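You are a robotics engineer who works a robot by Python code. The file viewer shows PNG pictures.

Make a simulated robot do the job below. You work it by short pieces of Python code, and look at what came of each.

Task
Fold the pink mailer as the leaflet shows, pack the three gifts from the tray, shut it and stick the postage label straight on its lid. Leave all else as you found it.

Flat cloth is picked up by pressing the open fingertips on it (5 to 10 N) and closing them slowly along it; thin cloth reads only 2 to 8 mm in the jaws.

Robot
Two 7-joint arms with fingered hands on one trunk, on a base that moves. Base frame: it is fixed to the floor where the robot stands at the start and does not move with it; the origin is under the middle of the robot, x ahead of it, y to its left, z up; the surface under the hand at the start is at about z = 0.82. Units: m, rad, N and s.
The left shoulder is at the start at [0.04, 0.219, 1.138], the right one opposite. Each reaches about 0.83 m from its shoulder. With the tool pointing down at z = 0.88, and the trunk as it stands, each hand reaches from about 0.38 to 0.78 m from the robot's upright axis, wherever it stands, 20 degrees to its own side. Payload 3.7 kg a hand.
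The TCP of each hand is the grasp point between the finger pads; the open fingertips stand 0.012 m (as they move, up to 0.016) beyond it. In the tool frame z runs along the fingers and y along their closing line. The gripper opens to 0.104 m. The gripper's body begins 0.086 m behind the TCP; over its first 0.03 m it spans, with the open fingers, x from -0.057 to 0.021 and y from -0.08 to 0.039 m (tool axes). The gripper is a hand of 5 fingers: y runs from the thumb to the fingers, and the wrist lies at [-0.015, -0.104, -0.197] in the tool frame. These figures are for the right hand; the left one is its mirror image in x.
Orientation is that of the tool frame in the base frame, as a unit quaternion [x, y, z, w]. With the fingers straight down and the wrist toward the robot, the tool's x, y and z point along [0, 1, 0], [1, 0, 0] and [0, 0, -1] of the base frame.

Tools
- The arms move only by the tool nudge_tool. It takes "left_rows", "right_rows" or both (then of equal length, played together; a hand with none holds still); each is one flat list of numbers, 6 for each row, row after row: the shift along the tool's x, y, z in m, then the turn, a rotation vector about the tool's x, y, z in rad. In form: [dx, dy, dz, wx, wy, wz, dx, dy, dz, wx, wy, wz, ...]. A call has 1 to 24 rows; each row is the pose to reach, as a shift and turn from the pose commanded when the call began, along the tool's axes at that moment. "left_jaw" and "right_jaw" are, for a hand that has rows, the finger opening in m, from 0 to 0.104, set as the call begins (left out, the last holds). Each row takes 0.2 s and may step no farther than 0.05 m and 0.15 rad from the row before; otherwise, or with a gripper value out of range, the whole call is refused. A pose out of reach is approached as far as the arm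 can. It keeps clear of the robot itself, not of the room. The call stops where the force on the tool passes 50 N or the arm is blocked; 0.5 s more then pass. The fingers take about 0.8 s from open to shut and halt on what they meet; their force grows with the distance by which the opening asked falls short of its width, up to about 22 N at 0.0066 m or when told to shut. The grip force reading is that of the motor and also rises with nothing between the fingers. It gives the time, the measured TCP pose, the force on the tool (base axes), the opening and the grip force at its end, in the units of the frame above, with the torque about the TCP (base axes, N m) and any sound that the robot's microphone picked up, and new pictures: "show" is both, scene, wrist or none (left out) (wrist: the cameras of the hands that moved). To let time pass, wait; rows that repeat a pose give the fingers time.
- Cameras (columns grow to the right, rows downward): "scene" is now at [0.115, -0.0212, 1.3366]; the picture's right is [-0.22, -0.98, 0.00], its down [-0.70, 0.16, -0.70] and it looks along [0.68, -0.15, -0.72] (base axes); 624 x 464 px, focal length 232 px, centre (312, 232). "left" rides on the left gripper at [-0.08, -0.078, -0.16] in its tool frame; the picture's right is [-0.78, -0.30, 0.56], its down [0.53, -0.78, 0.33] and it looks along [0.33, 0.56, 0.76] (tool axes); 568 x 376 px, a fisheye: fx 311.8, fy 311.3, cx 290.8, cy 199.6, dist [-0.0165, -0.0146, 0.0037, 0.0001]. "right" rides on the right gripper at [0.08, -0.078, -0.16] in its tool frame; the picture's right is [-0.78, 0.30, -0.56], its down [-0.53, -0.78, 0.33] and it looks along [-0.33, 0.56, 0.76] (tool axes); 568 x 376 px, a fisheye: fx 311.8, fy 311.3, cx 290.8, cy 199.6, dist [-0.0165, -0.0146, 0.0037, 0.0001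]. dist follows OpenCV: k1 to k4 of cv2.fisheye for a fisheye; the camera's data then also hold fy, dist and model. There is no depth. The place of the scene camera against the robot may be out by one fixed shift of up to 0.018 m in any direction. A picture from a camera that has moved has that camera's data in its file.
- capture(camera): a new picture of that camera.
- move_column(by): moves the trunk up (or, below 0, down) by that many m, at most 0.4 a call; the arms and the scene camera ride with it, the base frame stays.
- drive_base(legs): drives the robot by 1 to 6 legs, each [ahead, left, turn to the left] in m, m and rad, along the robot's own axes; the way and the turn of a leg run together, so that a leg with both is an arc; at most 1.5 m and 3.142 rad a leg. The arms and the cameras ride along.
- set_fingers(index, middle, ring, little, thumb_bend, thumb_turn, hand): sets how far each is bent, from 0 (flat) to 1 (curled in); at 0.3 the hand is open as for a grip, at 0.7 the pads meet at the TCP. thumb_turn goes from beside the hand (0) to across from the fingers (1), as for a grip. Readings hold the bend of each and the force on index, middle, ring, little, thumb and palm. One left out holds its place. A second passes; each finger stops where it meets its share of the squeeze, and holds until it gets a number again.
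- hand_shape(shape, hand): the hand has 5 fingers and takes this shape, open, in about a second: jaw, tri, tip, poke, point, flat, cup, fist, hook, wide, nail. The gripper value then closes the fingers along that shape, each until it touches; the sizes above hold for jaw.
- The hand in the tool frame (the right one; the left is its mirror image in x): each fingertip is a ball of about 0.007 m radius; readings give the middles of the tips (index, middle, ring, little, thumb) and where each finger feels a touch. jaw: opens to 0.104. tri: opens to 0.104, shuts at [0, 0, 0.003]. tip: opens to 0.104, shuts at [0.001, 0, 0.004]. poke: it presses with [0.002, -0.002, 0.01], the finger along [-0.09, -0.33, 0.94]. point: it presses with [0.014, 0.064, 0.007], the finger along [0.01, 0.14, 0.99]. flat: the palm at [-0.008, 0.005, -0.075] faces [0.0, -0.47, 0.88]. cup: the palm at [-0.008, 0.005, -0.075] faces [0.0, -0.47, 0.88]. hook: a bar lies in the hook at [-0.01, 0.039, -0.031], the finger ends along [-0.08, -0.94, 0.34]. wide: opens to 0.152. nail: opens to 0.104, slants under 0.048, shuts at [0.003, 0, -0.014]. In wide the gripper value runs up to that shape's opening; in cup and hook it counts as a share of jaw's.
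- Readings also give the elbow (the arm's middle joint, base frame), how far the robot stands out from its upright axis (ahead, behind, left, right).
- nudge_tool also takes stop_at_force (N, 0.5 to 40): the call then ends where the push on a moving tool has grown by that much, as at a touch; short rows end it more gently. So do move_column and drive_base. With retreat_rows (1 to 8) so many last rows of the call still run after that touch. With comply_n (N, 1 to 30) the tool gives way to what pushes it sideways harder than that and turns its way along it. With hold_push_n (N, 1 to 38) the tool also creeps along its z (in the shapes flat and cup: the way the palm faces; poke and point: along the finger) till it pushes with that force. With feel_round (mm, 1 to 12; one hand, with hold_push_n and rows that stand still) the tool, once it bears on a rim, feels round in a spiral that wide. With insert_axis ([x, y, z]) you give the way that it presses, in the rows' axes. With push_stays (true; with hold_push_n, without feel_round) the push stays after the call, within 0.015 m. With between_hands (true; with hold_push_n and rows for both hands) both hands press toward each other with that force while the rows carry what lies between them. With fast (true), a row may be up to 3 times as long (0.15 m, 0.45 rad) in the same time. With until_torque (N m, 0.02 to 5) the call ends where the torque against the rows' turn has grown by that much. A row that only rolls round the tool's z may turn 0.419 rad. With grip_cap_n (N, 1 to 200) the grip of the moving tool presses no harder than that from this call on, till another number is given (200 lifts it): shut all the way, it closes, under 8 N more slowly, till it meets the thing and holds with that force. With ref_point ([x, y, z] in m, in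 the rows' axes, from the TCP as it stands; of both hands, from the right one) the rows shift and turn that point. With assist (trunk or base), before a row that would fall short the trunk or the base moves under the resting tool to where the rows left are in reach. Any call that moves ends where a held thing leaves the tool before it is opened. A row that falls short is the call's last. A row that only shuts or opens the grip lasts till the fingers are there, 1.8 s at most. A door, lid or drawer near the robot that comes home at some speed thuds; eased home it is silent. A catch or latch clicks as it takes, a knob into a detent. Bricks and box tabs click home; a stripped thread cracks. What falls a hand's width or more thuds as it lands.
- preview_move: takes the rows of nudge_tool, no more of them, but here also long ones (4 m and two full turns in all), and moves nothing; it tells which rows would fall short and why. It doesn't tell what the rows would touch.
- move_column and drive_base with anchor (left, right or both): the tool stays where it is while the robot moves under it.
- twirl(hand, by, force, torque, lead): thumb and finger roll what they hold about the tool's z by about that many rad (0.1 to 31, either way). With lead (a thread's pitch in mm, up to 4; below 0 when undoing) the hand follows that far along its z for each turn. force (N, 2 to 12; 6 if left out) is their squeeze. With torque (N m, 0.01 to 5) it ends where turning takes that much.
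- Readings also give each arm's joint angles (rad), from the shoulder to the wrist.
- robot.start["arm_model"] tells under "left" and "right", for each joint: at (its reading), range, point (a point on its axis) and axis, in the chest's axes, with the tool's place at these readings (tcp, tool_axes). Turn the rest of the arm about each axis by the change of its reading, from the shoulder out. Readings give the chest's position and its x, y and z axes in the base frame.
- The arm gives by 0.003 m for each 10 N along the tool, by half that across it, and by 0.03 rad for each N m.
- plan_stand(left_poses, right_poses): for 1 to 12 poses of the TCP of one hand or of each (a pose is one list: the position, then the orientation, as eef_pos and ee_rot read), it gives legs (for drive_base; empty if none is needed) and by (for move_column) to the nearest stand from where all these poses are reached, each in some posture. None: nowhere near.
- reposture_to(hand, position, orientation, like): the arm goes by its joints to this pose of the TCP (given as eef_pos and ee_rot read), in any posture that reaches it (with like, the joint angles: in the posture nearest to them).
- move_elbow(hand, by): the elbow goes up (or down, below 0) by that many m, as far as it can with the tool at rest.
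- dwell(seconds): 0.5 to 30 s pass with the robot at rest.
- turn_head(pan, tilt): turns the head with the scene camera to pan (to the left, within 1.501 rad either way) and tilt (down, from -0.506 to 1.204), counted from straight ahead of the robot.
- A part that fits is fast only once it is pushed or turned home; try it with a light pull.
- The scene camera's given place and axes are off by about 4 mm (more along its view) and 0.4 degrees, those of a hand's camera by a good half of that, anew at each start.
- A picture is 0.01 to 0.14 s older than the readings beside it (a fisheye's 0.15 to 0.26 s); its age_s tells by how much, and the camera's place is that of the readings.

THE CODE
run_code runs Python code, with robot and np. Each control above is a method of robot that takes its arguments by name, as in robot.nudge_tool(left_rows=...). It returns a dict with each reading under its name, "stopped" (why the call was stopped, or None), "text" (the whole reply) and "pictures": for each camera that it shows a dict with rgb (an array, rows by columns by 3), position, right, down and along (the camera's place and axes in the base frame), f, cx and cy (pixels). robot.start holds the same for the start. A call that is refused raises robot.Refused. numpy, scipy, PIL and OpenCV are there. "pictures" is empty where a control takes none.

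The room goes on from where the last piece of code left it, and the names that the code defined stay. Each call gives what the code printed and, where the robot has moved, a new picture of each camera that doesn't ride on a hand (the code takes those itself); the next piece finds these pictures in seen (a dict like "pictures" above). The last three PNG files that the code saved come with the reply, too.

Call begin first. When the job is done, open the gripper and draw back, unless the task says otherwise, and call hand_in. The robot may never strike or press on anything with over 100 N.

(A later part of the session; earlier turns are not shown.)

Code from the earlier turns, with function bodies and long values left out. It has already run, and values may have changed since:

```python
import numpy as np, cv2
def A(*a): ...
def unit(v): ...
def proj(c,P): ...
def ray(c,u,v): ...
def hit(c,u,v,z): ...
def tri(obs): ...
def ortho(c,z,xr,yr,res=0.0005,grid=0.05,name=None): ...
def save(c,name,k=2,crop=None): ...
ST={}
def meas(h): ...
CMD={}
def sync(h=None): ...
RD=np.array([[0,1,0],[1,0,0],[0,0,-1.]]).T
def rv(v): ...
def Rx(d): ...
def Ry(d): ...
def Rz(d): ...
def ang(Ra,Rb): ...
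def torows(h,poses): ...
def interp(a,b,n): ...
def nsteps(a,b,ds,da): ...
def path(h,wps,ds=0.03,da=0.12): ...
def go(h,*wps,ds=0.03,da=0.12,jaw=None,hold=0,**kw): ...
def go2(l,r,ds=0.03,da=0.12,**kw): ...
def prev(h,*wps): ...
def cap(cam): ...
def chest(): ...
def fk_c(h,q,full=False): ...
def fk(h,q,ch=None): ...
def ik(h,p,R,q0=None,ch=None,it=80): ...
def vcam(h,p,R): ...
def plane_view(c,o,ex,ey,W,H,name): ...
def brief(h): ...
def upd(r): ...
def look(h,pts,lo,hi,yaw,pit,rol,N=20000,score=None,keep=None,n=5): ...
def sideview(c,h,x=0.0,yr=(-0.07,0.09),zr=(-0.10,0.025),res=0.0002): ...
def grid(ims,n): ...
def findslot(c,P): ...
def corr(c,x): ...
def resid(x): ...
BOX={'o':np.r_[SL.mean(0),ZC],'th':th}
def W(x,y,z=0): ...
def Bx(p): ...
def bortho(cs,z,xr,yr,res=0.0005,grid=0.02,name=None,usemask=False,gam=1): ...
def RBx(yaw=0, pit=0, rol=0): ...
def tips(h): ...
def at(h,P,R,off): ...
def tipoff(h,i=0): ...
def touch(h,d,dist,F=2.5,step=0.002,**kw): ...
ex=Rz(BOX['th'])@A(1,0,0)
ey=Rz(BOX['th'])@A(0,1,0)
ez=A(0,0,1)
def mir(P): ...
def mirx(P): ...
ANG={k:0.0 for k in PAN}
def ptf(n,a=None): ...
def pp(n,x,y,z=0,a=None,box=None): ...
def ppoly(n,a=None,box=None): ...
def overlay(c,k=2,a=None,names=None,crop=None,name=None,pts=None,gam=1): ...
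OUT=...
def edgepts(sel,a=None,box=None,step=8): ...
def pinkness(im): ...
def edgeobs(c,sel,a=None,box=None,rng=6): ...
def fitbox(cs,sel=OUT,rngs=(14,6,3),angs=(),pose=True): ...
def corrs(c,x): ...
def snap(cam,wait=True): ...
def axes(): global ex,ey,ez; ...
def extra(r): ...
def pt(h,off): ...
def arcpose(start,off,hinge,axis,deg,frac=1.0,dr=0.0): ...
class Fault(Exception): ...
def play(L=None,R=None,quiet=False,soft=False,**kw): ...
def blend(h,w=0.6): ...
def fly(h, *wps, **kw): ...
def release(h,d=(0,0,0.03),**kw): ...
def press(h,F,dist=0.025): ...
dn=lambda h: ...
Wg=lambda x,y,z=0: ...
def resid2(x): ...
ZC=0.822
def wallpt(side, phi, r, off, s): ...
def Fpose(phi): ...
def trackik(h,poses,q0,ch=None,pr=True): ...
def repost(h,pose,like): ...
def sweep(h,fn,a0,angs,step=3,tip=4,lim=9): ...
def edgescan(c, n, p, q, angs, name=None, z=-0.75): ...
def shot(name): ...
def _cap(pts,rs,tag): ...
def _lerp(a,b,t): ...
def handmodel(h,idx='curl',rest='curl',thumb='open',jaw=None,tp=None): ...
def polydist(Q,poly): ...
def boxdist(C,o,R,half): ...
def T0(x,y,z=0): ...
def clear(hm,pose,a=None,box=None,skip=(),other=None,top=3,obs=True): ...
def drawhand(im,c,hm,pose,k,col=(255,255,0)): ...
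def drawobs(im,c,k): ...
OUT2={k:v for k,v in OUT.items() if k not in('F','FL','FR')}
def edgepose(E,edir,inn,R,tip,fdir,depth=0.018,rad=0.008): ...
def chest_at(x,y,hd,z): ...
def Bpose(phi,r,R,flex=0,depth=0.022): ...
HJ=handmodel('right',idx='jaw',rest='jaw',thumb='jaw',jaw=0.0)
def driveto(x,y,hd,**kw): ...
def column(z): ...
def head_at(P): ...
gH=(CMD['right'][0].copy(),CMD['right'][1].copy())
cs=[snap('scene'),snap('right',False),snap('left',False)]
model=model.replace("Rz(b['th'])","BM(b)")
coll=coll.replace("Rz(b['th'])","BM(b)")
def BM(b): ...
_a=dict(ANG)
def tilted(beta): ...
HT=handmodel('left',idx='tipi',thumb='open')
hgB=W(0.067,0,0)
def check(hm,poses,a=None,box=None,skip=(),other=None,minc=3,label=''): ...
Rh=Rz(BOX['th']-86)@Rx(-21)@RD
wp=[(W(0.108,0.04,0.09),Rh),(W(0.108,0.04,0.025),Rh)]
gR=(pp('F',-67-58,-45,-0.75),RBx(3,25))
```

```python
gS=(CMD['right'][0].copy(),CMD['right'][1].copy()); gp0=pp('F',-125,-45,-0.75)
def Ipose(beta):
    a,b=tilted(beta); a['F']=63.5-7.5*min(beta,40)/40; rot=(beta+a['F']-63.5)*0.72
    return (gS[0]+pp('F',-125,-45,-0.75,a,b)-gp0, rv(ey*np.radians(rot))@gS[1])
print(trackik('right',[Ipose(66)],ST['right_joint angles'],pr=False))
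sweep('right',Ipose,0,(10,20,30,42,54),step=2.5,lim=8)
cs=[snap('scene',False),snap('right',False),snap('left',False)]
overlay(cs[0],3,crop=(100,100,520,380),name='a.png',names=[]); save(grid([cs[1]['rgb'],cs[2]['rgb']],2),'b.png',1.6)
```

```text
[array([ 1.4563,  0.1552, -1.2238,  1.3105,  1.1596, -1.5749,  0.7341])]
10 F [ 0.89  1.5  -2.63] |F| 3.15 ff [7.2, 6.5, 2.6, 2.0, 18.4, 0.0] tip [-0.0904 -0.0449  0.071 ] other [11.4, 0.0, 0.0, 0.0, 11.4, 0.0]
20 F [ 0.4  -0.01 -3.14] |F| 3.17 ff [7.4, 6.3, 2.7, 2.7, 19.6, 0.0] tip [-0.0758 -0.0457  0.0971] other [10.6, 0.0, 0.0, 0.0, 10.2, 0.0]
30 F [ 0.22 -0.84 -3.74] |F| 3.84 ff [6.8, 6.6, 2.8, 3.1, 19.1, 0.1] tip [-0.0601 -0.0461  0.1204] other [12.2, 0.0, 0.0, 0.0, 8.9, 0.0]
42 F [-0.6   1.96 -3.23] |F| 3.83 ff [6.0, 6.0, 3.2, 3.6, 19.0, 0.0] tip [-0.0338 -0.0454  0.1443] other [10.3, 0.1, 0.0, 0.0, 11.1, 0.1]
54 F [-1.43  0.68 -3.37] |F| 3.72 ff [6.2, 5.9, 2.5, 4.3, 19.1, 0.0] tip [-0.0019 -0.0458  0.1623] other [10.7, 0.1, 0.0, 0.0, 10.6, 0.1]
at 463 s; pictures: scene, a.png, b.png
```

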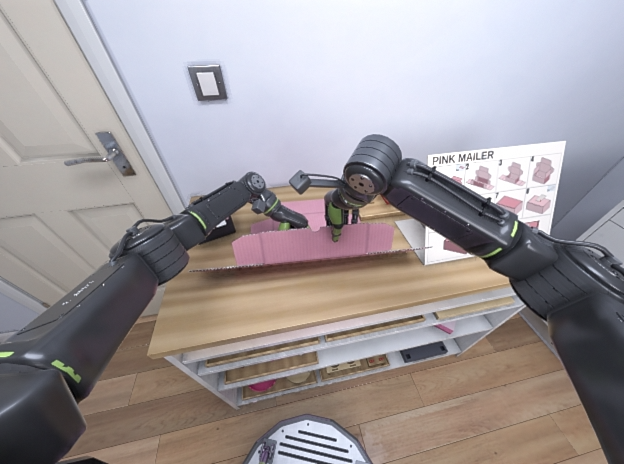

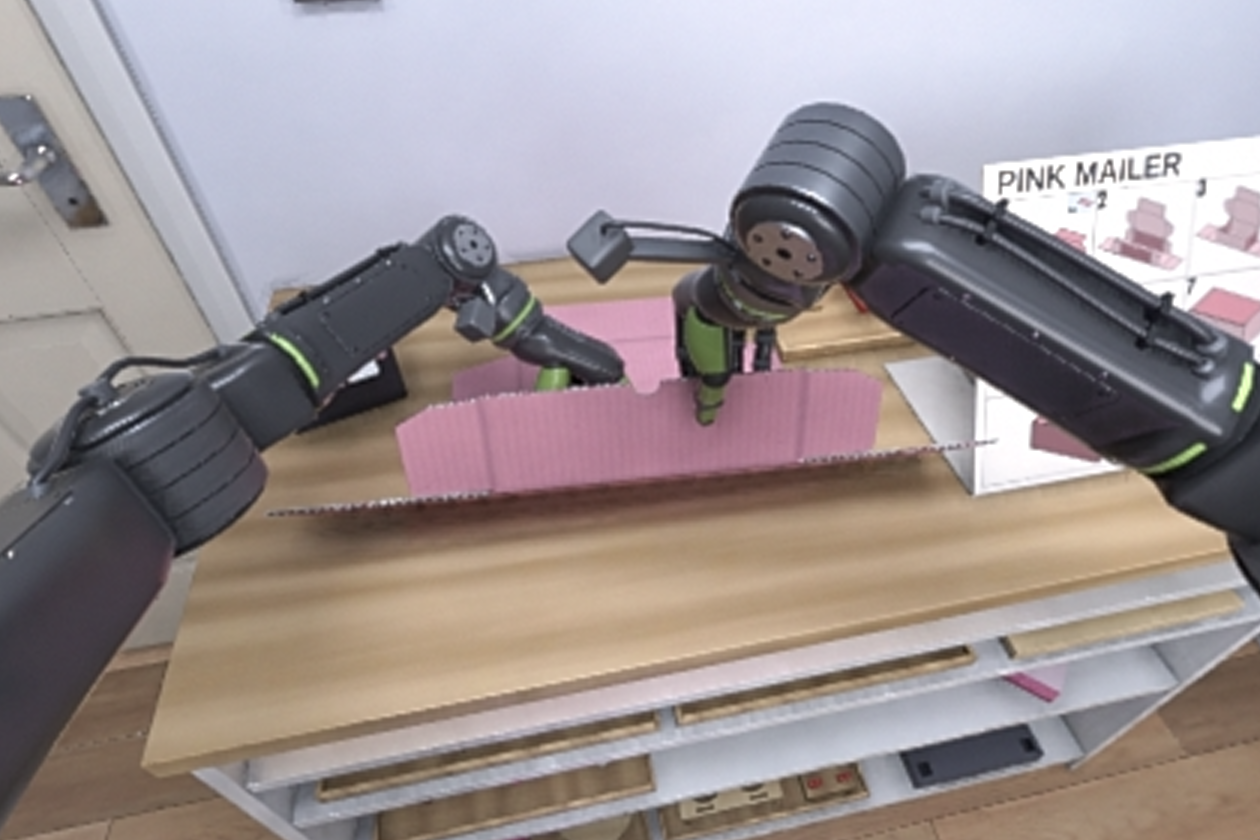

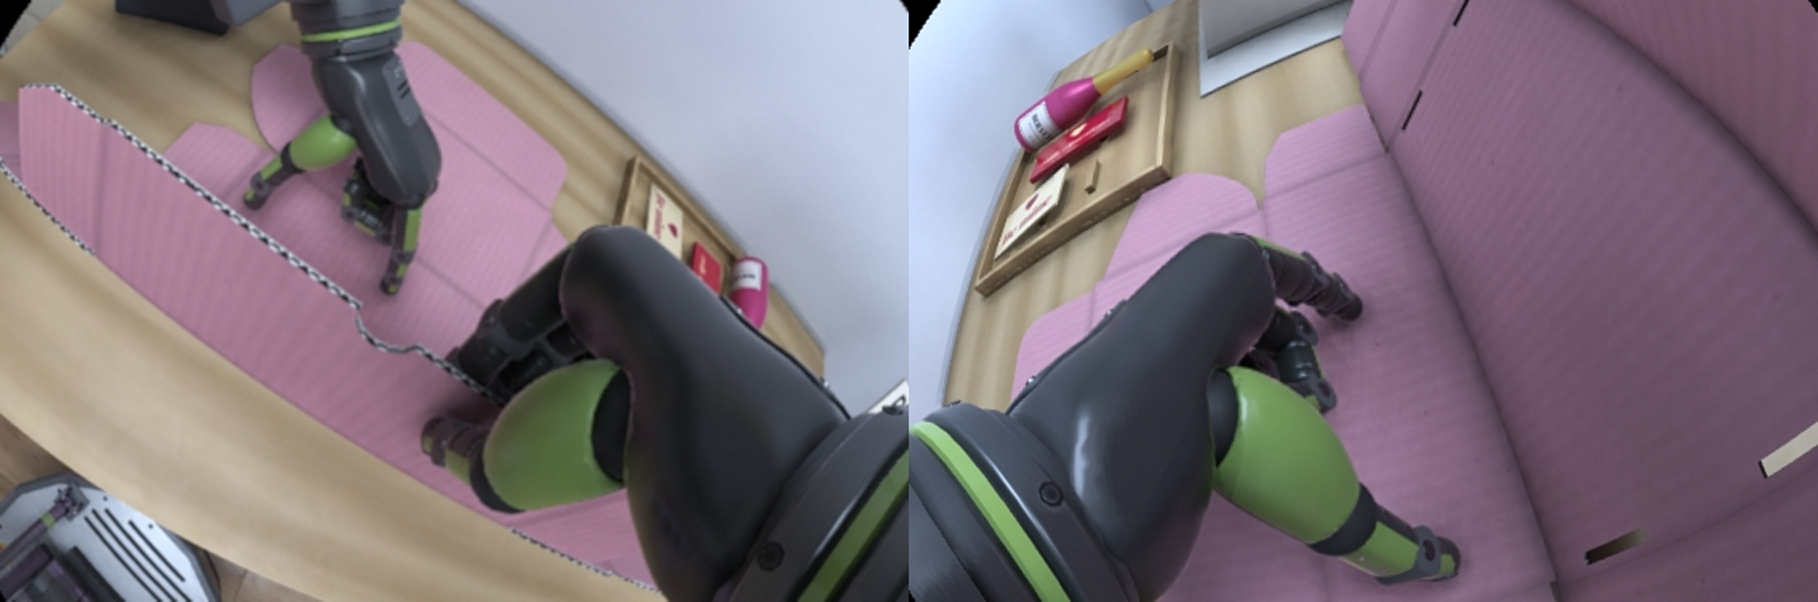

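```python
for beta in (60,66,72,76):
    a,b=tilted(beta); a['F']=56; print(beta,clear(HT,meas('left'),a,b,skip=[('i','B'),('t','B'),('t','BL'),('i','table'),('t','table')],other=(HJ,Ipose(beta)),top=2),ik('right',*Ipose(beta))[1])
sweep('right',Ipose,54,(62,70),step=2.5,lim=8)
sweep('right',Ipose,70,(55,42),step=2.5,lim=8)
cs=[snap('scene',False),snap('right',False),snap('left',False)]
save(grid([cs[1]['rgb'],cs[2]['rgb']],2),'b.png',1.6)
```

```text
60 [(22.5, 'r0', 'B'), (22.6, 'r0', 'lid')] 1.674173313620891e-05
66 [(7.3, 'cam1', 'F'), (8.3, 'cam1', 'FL')] 1.7717608632762942e-06
72 [(-12.2, 'cam1', 'F'), (-10.8, 'cam1', 'FL')] 9.565734592954588e-05
76 [(-17.0, 'cam1', 'F'), (-16.3, 'cam1', 'FL')] 2.940689923478149e-05
62 F [-1.68  0.66 -1.34] |F| 2.25 ff [5.9, 5.6, 1.5, 6.4, 20.5, 0.0] tip [ 0.0211 -0.0461  0.1705] other [10.5, 0.0, 0.0, 0.0, 10.8, 0.1]
70 F [-2.28 -0.79 -0.09] |F| 2.41 ff [5.8, 5.7, 1.5, 6.5, 21.3, 0.0] tip [ 0.0456 -0.0453  0.1754] other [10.9, 0.0, 0.1, 0.1, 10.4, 0.1]
55 F [-0.66 -1.27 -1.29] |F| 1.93 ff [6.2, 6.7, 1.4, 4.8, 19.2, 0.1] tip [ 0.0005 -0.0454  0.1632] other [11.6, 0.0, 0.1, 0.1, 11.2, 0.0]
42 F [-0.77  0.36 -0.19] |F| 0.87 ff [6.4, 5.2, 1.3, 4.8, 18.4, 0.0] tip [-0.0341 -0.0461  0.1472] other [11.4, 0.0, 0.0, 0.0, 11.4, 0.0]
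at 474 s; pictures: scene, b.png
```

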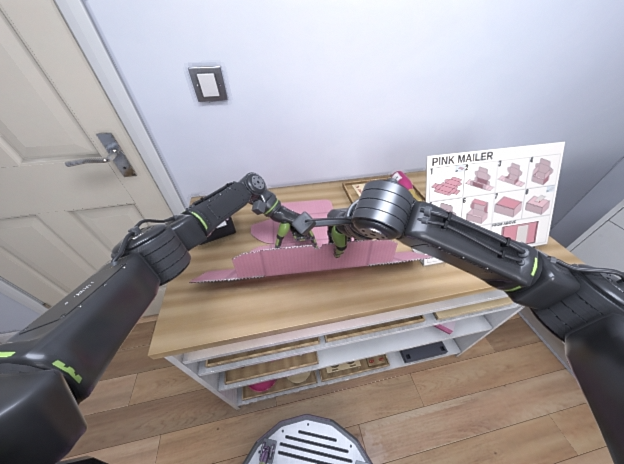

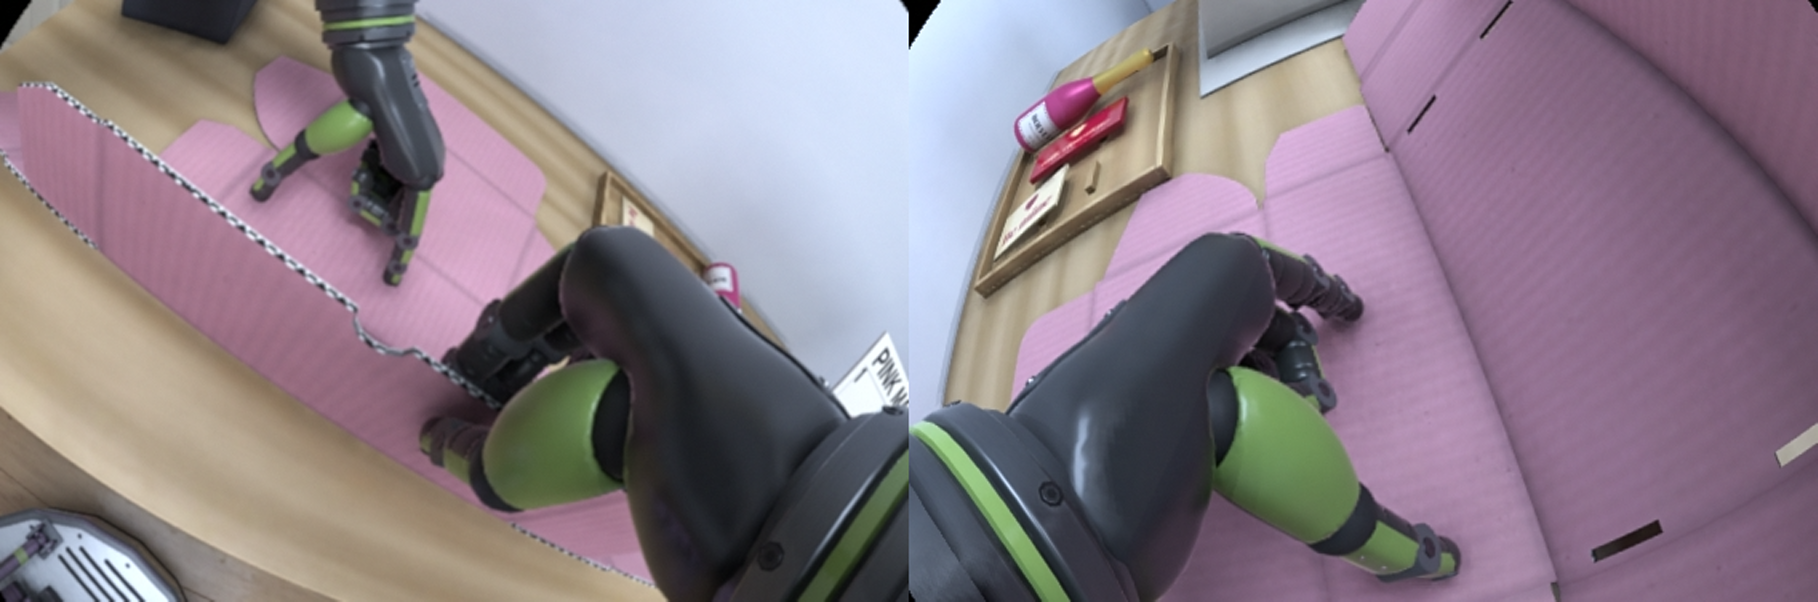

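```python
release('left',(0,0,0.025))
a,b=tilted(42); a['F']=58
wp=[(W(0.10,0.12,0.12),Rh),(W(0.04,0.30,0.17),RBx(-60,10))]
print(check(HT,path('left',wp),a,b,other=(HJ,CMD['right']))); fly('left',*wp)
sweep('right',Ipose,42,(30,18,8,1),step=2.5,lim=8)
cs=[snap('scene',False),snap('right',False),snap('left',False)]
ANG['B']=32; ANG['F']=62
overlay(cs[0],3,crop=(100,100,520,380),name='a.png'); save(grid([overlay(cs[1],1.6),overlay(cs[2],1.6)],2),'b.png',1)
```

```text
!! far from aim L p=[ 0.5852 -0.1921  0.8431] err=[ -2.1   3.1 -13.3] ang=0.006 F=[0.3, 0.3, -0.5] T=[0.0, 0.01, 0.0] open=0.0954 ff=[0.1, 0.0, 0.0, 0.0, 0.1, 0.0]
(30.8, 't3', 'B')
30 F [-0.05  1.09  0.12] |F| 1.1 ff [5.4, 6.0, 2.6, 3.6, 17.7, 0.0] tip [-0.06   -0.0433  0.1222] other [0.0, 0.0, 0.0, 0.0, 0.0, 0.1]
18 F [ 0.12 -0.01 -0.04] |F| 0.13 ff [9.0, 6.9, 0.9, 0.0, 16.4, 0.0] tip [-0.0804 -0.0457  0.0921] other [0.0, 0.0, 0.0, 0.1, 0.0, 0.1]
8 F [ 0.46  0.11 -0.16] |F| 0.5 ff [9.0, 7.9, 1.6, 0.1, 18.4, 0.1] tip [-0.0945 -0.0459  0.0664] other [0.0, 0.0, 0.1, 0.1, 0.1, 0.1]
1 F [-0.2   0.19  0.16] |F| 0.32 ff [9.7, 7.7, 1.8, 0.0, 19.2, 0.1] tip [-0.099  -0.0478  0.0487] other [0.0, 0.1, 0.0, 0.0, 0.0, 0.0]
at 488 s; pictures: scene, a.png, b.png
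```

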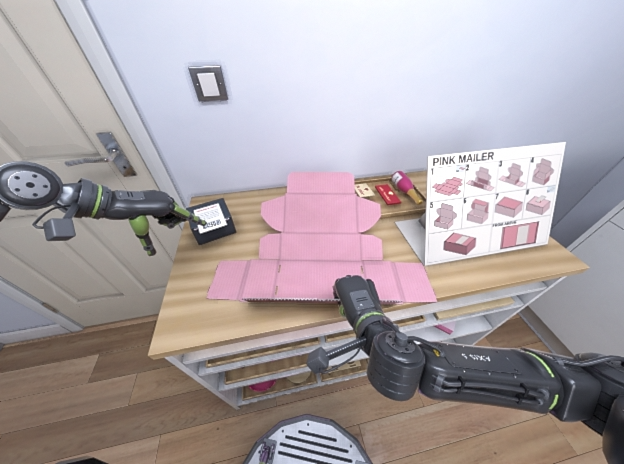

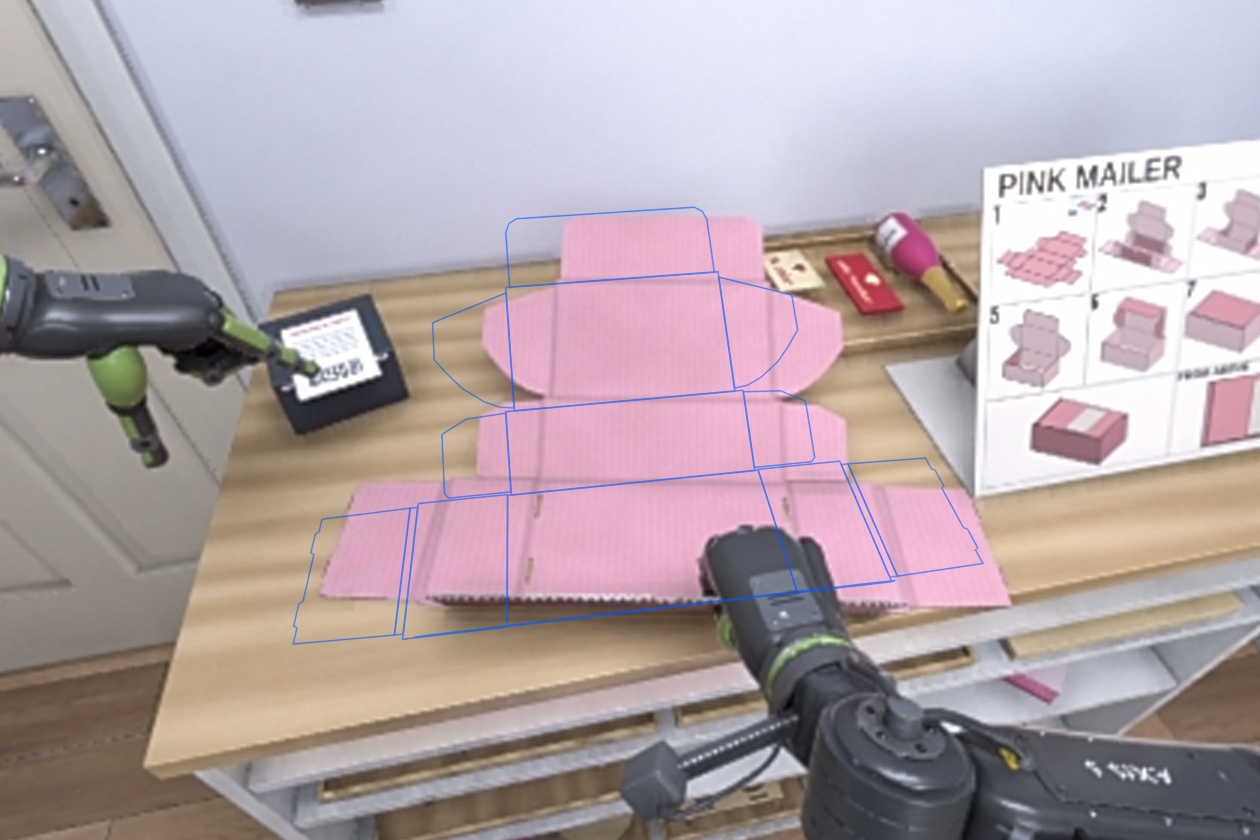

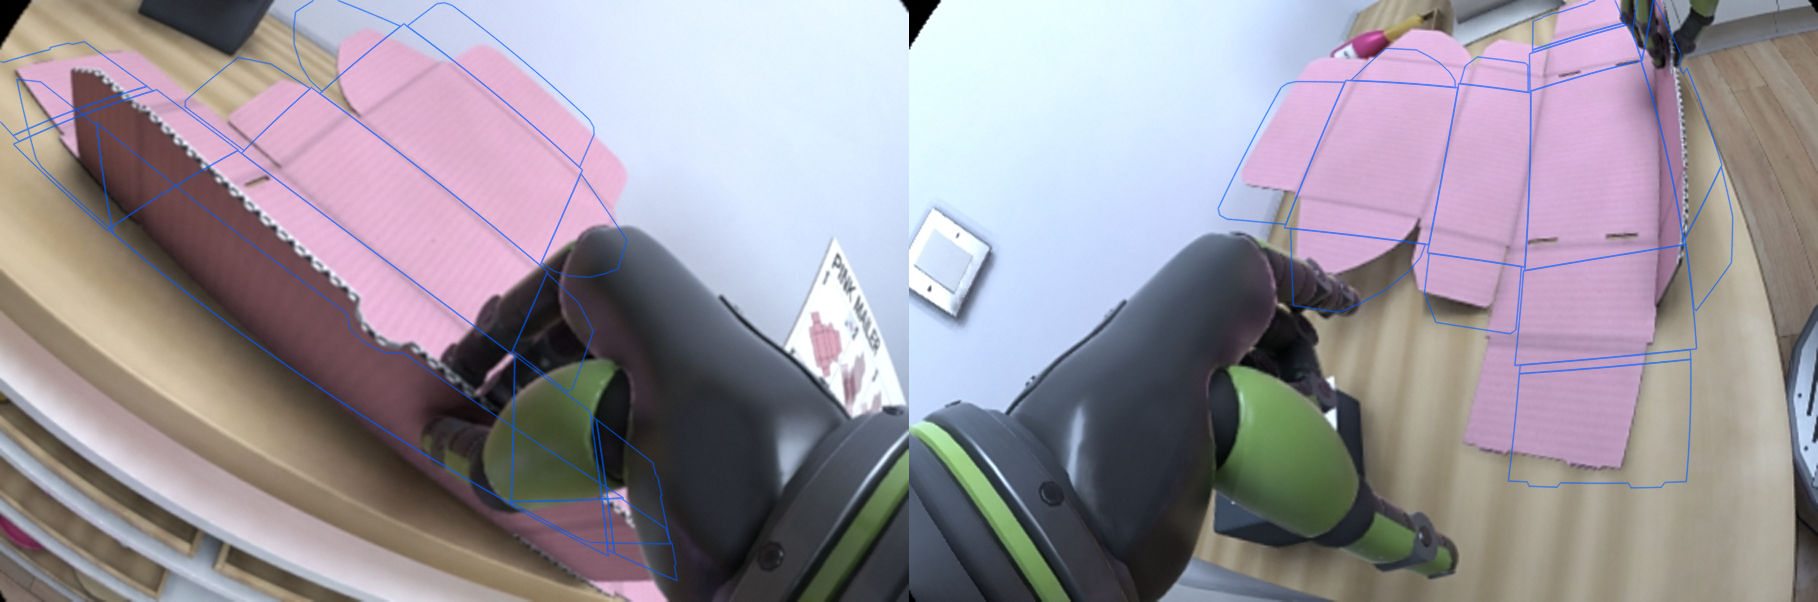

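```python
OUT3={k:v for k,v in OUT.items() if k in('Li','Ri','T','DL','DR','BL','BR')}
BOX['th']-=6.5; BOX['o']=BOX['o']+A(0.005,-0.017,0)
fitbox([cs[0]],sel=OUT3,angs=('B',),rngs=(12,8,4)); fitbox([cs[0],cs[2]],sel=OUT3,angs=('B',),rngs=(6,3))
def movebox(h,goal,lift=0.0,**kw):
    Q=Rz(goal['th']-BOX['th']); p,R=CMD[h]; tgt=(goal['o']+Q@(p-BOX['o'])+A(0,0,lift),Q@R)
    r=go(h,tgt,ds=0.006,da=0.03,**kw); BOX.update({'o':goal['o'].copy(),'th':goal['th']}); axes(); return r
movebox('right',{'o':A(0.468,-0.222,ZC),'th':2.3})
r=go('right',CMD['right'],jaw=0.05,hold=4,quiet=True)
cs=[snap('scene'),snap('right',False),snap('left',False)]
fitbox([cs[0]],sel=OUT3,angs=('B',),rngs=(12,8,4)); fitbox(cs,sel=OUT3,angs=('B',),rngs=(6,3)); axes()
print(edgescan(cs[1],'F',(-149,15),(-149,115),np.arange(30,100,0.25)))
overlay(cs[0],3,crop=(100,100,520,380),name='a.png'); save(grid([overlay(cs[1],1.6),overlay(cs[2],1.6)],2),'b.png',1)
```

```text
box [ 0.4746 -0.2439  0.822 ] -9.8 {'B': np.float64(30.7)} n [122] med res 0.23
box [ 0.4757 -0.2426  0.822 ] -10.02 {'B': np.float64(29.5)} n [122, 75] med res 0.35
R p=[ 0.3822 -0.2705  0.8762] err=[-0.1 -1.5  0.4] ang=0.009 F=[0.2, -0.1, -0.1] T=[0.04, 0.03, -0.12] open=0.0000 ff=[17.3, 3.4, 1.2, 0.1, 21.6, 0.1]
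  >> ['right: [[0.0114, 0.0003, 0.0042], [-0.01, -0.0039, 0.0035], [-0.0263, -0.0073, -0.0011], -, [0.0011, -0.0038, 0.0028]]']
box [ 0.4717 -0.2235  0.822 ] 0.68 {'B': np.float64(19.4)} n [128] med res 0.5
box [ 0.4699 -0.2218  0.822 ] 0.35 {'B': np.float64(19.4)} n [114, 13, 80] med res 0.44
(47.1, 2.6)
at 493 s; pictures: scene, a.png, b.png
```

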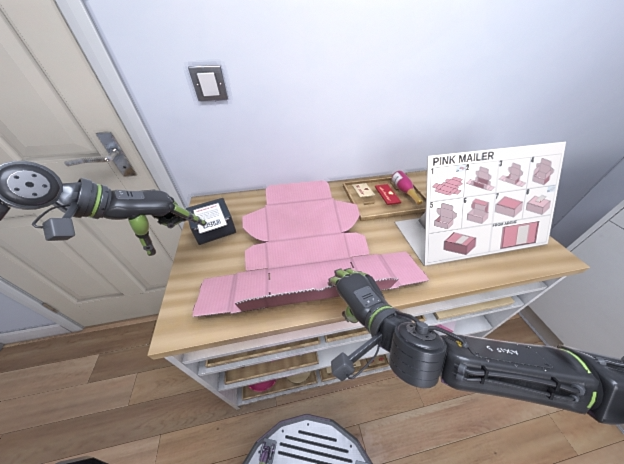

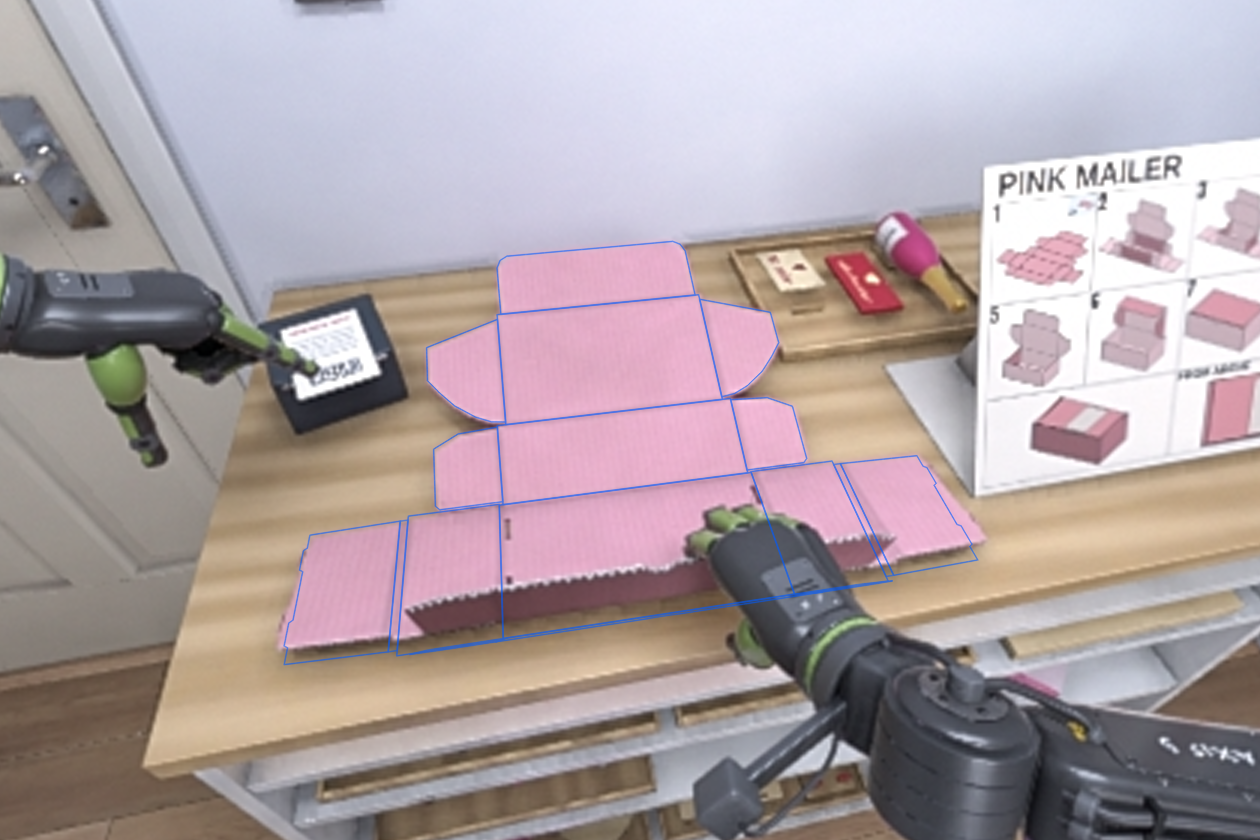

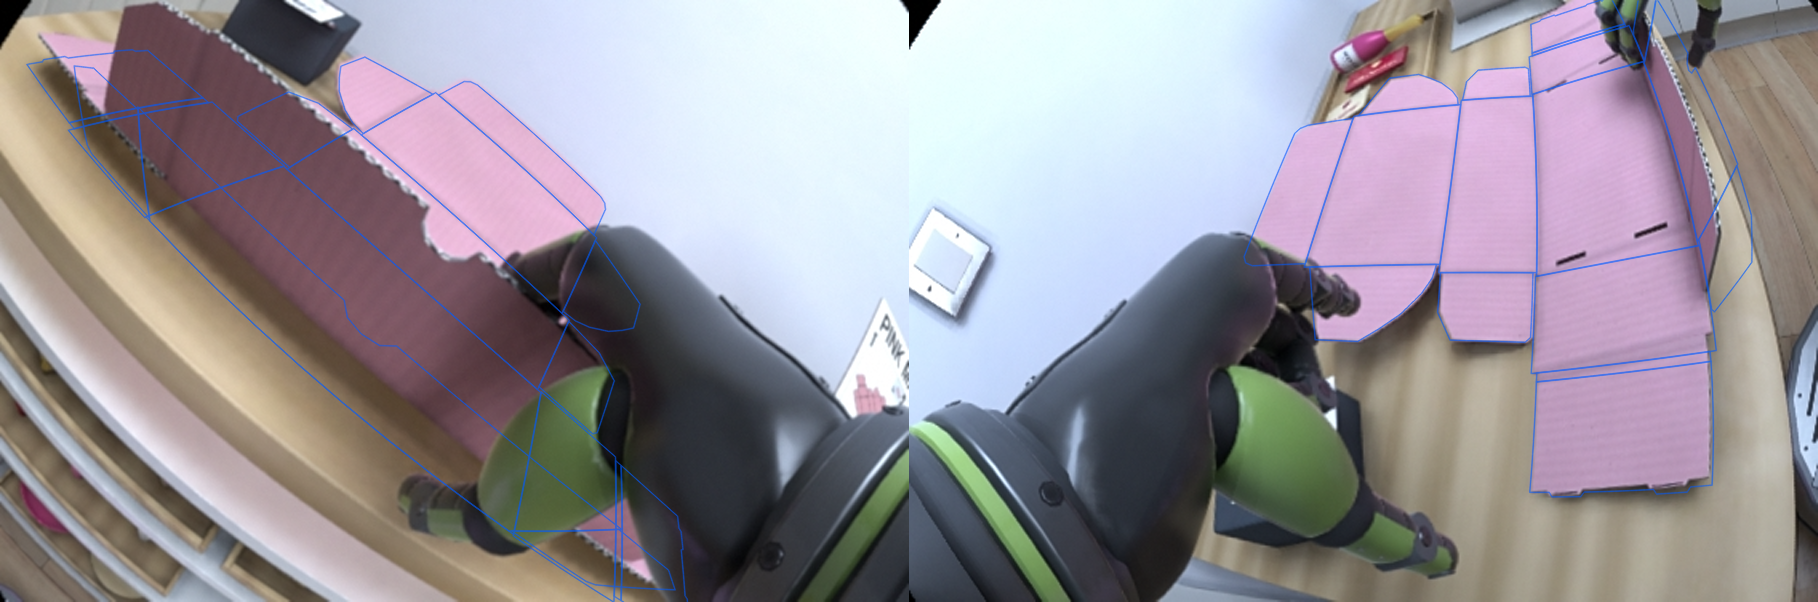

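```python
p,R=CMD['right']
go('right',(p+ex*0.02+ez*0.03,R),(p+ex*0.035+ez*0.10,R),ds=0.006,quiet=True)
fly('right',(W(-0.03,-0.09,0.19),RBx(45,0)))
upd(robot.hand_shape(shape='tip',hand='right')); go('right',CMD['right'],jaw=0.104,hold=3,quiet=True)
cs=[snap('scene'),snap('right',False),snap('left',False)]
ANG['B']=31; ANG['F']=62
a,b=tilted(31); _B=dict(BOX); BOX.update(b)
overlay(cs[0],3,crop=(100,100,520,380),name='a.png'); save(grid([overlay(cs[1],1.6),overlay(cs[2],1.6)],2),'b.png',1)
BOX.clear(); BOX.update(_B)
HTR=handmodel('right',idx='tipi',thumb='open')
for X0,Y0,yaw,rol in((0.0,-0.05,80,0),(0.0,-0.05,70,-10),(0.0,-0.05,70,10),(0.005,-0.06,85,-15)):
    hold=(W(X0,Y0,0.009),Rz(BOX['th']+yaw)@Rx(rol)@RD); q,e=ik('right',*hold); print(X0,yaw,rol,np.round(q,2),round(e,4),Bx(hold[0]+hold[1]@A(0.084,-0.084,-0.17)))
    for phi in (31,70,85,95,105):
        a=dict(ANG); a['B']=phi; a['lid']=10*(phi>35); print('   ',phi,clear(HTR,hold,a,skip=[('i','base'),('t','base'),('i','table'),('t','table'),('t','R')]))
```

```text
0.0 80 0 [ 1.24  0.35 -1.49  1.29  1.8  -1.03 -0.97] 0.0 [-0.0973 -0.1181  0.179 ]
    31 [(31.0, 'm0', 'base'), (33.0, 'm0', 'table'), (47.8, 'r0', 'B')]
    70 [(31.0, 'm0', 'base'), (33.0, 'm0', 'table'), (34.3, 'l0', 'B')]
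    85 [(21.8, 'palm0', 'lid'), (22.8, 'l0', 'B'), (25.9, 'wrist0', 'DR')]
    95 [(-7.8, 'wrist0', 'DR'), (-1.1, 'wrist0', 'lid'), (7.2, 'wrist0', 'T')]
    105 [(-38.1, 'wrist0', 'DR'), (-26.6, 'wrist0', 'lid'), (-5.5, 'wrist0', 'T')]
0.0 70 -10 [ 1.26  0.45 -1.58  1.56  1.48 -0.77 -0.59] 0.0 [-0.1342 -0.0905  0.1618]
    31 [(32.3, 'm0', 'base'), (34.3, 'm0', 'table'), (39.4, 't3', 'F')]
    70 [(32.3, 'm0', 'base'), (34.3, 'm0', 'table'), (39.4, 't3', 'F')]
    85 [(29.4, 'l0', 'B'), (32.3, 'm0', 'base'), (34.3, 'm0', 'table')]
    95 [(17.4, 'palm0', 'lid'), (19.4, 'l0', 'B'), (32.3, 'm0', 'base')]
    105 [(-1.3, 'palm0', 'lid'), (0.4, 'wrist0', 'DR'), (2.5, 'wrist0', 'T')]
0.0 70 10 [ 1.23  0.32 -1.48  1.19  1.87 -1.07 -0.82] 0.0 [-0.0787 -0.1107  0.191 ]
    31 [(28.2, 'r0', 'base'), (30.2, 'r0', 'table'), (38.8, 'r0', 'B')]
    70 [(24.7, 'l0', 'B'), (28.2, 'r0', 'base'), (30.2, 'r0', 'table')]
    85 [(9.3, 'palm0', 'lid'), (9.9, 'l0', 'B'), (13.2, 'wrist0', 'DR')]
    95 [(-19.1, 'wrist0', 'DR'), (-7.4, 'wrist0', 'lid'), (-4.3, 'l0', 'B')]
    105 [(-32.7, 'wrist0', 'DR'), (-32.5, 'wrist0', 'lid'), (-8.9, 'l0', 'B')]
0.005 85 -15 [ 1.23  0.46 -1.52  1.48  1.66 -0.84 -1.05] 0.0 [-0.127  -0.1328  0.1515]
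    31 [(32.6, 'm0', 'base'), (34.6, 'm0', 'table'), (49.2, 'i2', 'B')]
    70 [(32.6, 'm0', 'base'), (34.6, 'm0', 'table'), (44.9, 'l0', 'B')]
    85 [(31.7, 'l0', 'B'), (32.6, 'm0', 'base'), (34.6, 'm0', 'table')]
    95 [(21.0, 'palm0', 'lid'), (21.4, 'l0', 'B'), (25.1, 'wrist0', 'DR')]
    105 [(-8.3, 'wrist0', 'DR'), (-2.3, 'wrist0', 'lid'), (6.7, 'wrist0', 'T')]
at 503 s; pictures: scene, a.png, b.png
```

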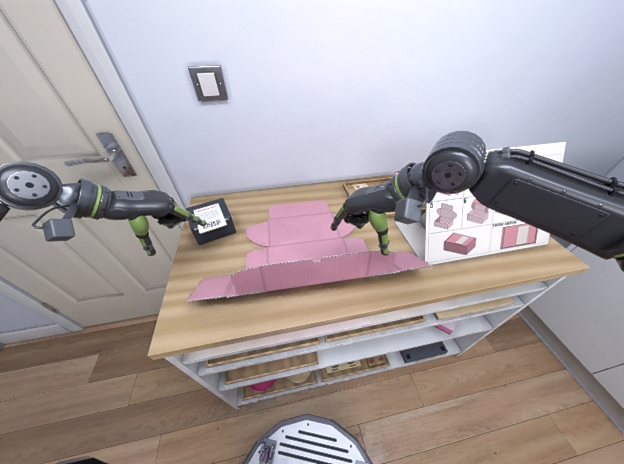

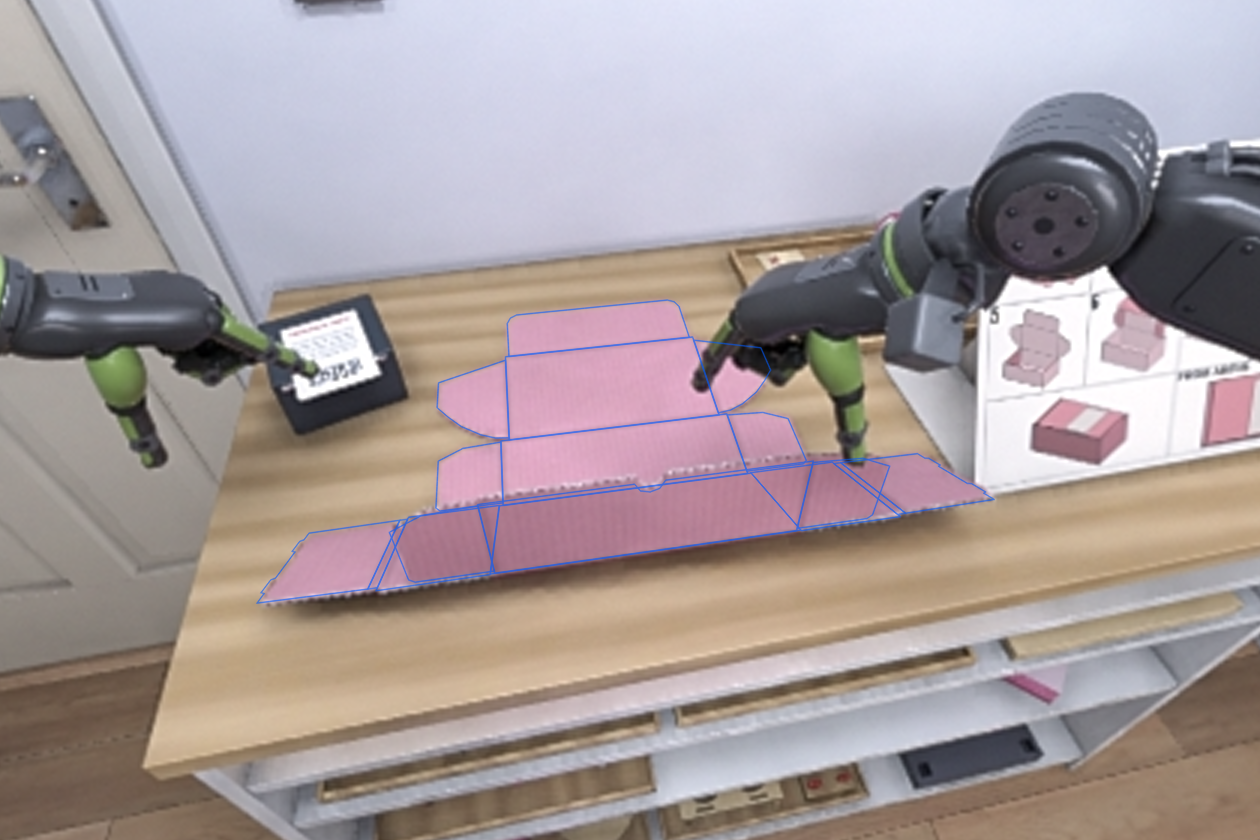

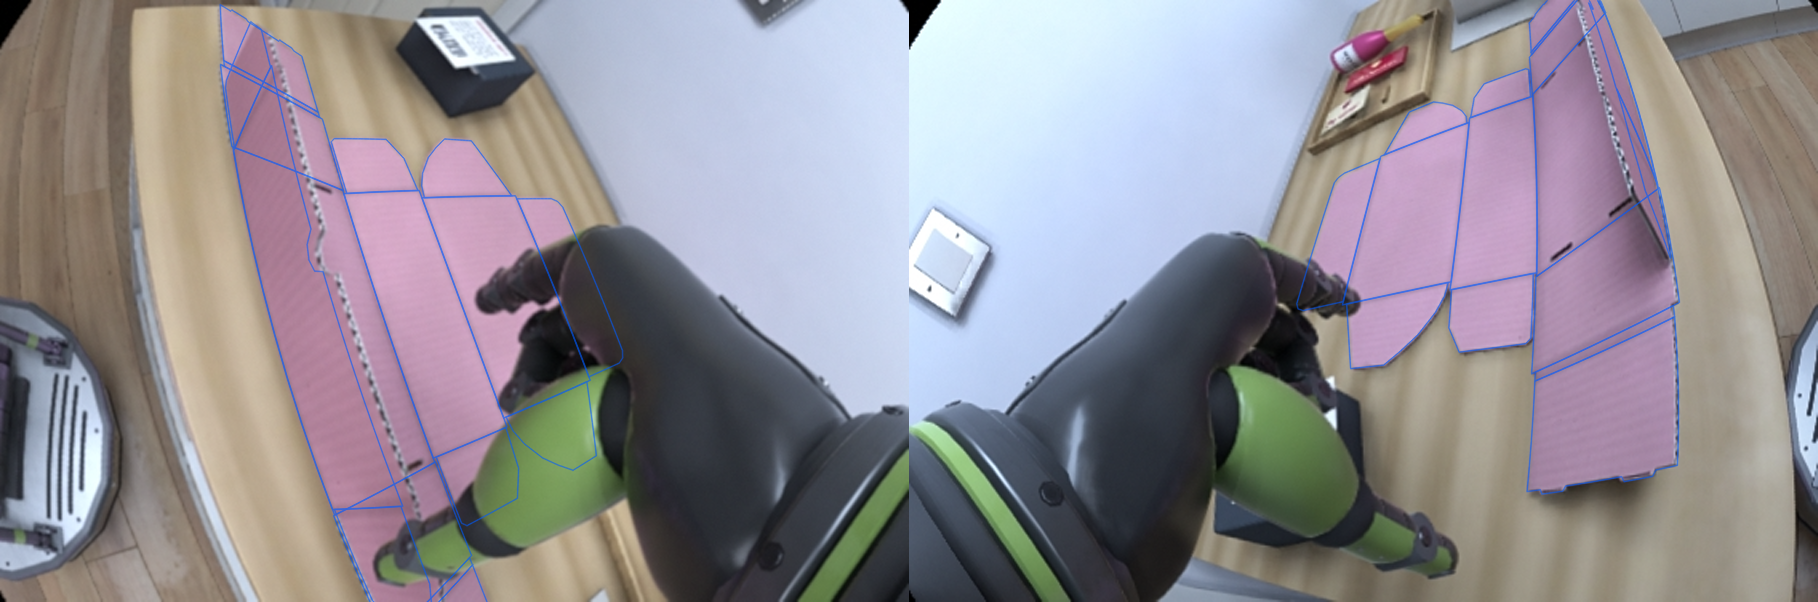

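```python
ANG['F']=67
RhR=Rz(BOX['th']+82)@Rx(-13)@RD
def Ppose(beta):
    a,b=tilted(beta); a['B']=31; P=pp('base',2,-55,0,a,b)+A(0,0,0.0095)+ex*0.008*np.sin(np.radians(beta)); R=rv(ey*np.radians(beta*0.5))@RhR
    return (P,R),a,b
skipb=[('i2','base'),('t3','base'),('i2','table'),('t3','table'),('t3','R')]
for beta in (40,31,20,10,3):
    pose,a,b=Ppose(beta); 
    if beta>31: _,a,b=Ppose(31)
    print(beta,clear(HTR,pose,a,b,skip=skipb),ik('right',*pose)[1])
_,a,b=Ppose(31); top=(Ppose(36)[0][0]+A(0,0,0.10),Ppose(36)[0][1])
print(check(HTR,path('right',[top,Ppose(38)[0]]),a,b))
fly('right',top,Ppose(38)[0])
r=play(R=[Ppose(x)[0] for x in np.linspace(36,7,14)]); blend('right')
r=touch('right',[0,0,-1],0.02,quiet=True)
r=go('right',CMD['right'],hold=8,hold_push_n=14,push_stays=True,insert_axis=[float(x) for x in CMD['right'][1].T@A(0,0,-1)]); print(Bx(tips('right')[[0,4]]))
cs=[snap('scene'),snap('right',False),snap('left',False)]
fitbox([cs[0],cs[2]],sel=OUT3,angs=('B',),rngs=(12,8,4)); axes()
overlay(cs[0],3,crop=(100,100,520,380),name='a.png'); save(grid([overlay(cs[1],1.6),overlay(cs[2],1.6)],2),'b.png',1)
```

```text
40 [(22.0, 'i1', 'base'), (28.3, 't2', 'R'), (45.1, 't0', 'F')] 8.98668187449652e-05
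31 [(11.6, 'i1', 'base'), (17.5, 't2', 'R'), (33.9, 't0', 'F')] 2.9015951372516116e-05
20 [(10.9, 'i1', 'base'), (18.5, 't2', 'R'), (33.0, 'i1', 'table')] 9.538443999504286e-06
10 [(10.3, 'i1', 'base'), (19.5, 't2', 'R'), (22.6, 'i1', 'table')] 4.649032893896542e-06
3 [(9.9, 'i1', 'base'), (15.0, 'i1', 'table'), (20.2, 't2', 'R')] 3.5136713716726347e-06
(6.9, 't3', 'base')
R p=[ 0.4735 -0.2778  0.8404] err=[-0.2 -1.   1. ] ang=0.006 F=[0.7, 0.0, 0.2] T=[0.0, -0.03, 0.0] open=0.0919 ff=[0.0, 0.0, 0.0, 0.1, 0.0, 0.0]
R p=[ 0.4735 -0.2772  0.8318] err=[-0.1  0.2 11.8] ang=0.002 F=[0.6, -0.9, 1.7] T=[0.05, -0.03, 0.03] open=0.0919 ff=[1.2, 0.0, 0.0, 0.0, 0.3, 0.0]
  >> ['right: [[0.0008, 0.0576, 0.0076], -, -, -, -]', 'stopped in row 7 (right hand): FORCEhe tool got']
R p=[ 0.4734 -0.2759  0.8311] err=[-0.1  1.3 -0.7] ang=0.020 F=[-1.3, 0.6, 14.8] T=[0.16, 0.05, 0.05] open=0.0893 ff=[8.8, 0.0, 0.0, 0.0, 6.0, 0.0] meanF=[-2.01, 0.05, 12.4]
  >> ['right: [[0.0028, 0.0603, 0.0084], -, -, -, [0.0034, -0.0637, 0.0072]]']
[[ 0.0122  0.0012  0.0063]
 [-0.0045 -0.1125  0.0077]]
box [ 0.4682 -0.222   0.822 ] 0.45 {'B': np.float64(30.9)} n [113, 76] med res 0.41
at 518 s; pictures: scene, a.png, b.png
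```

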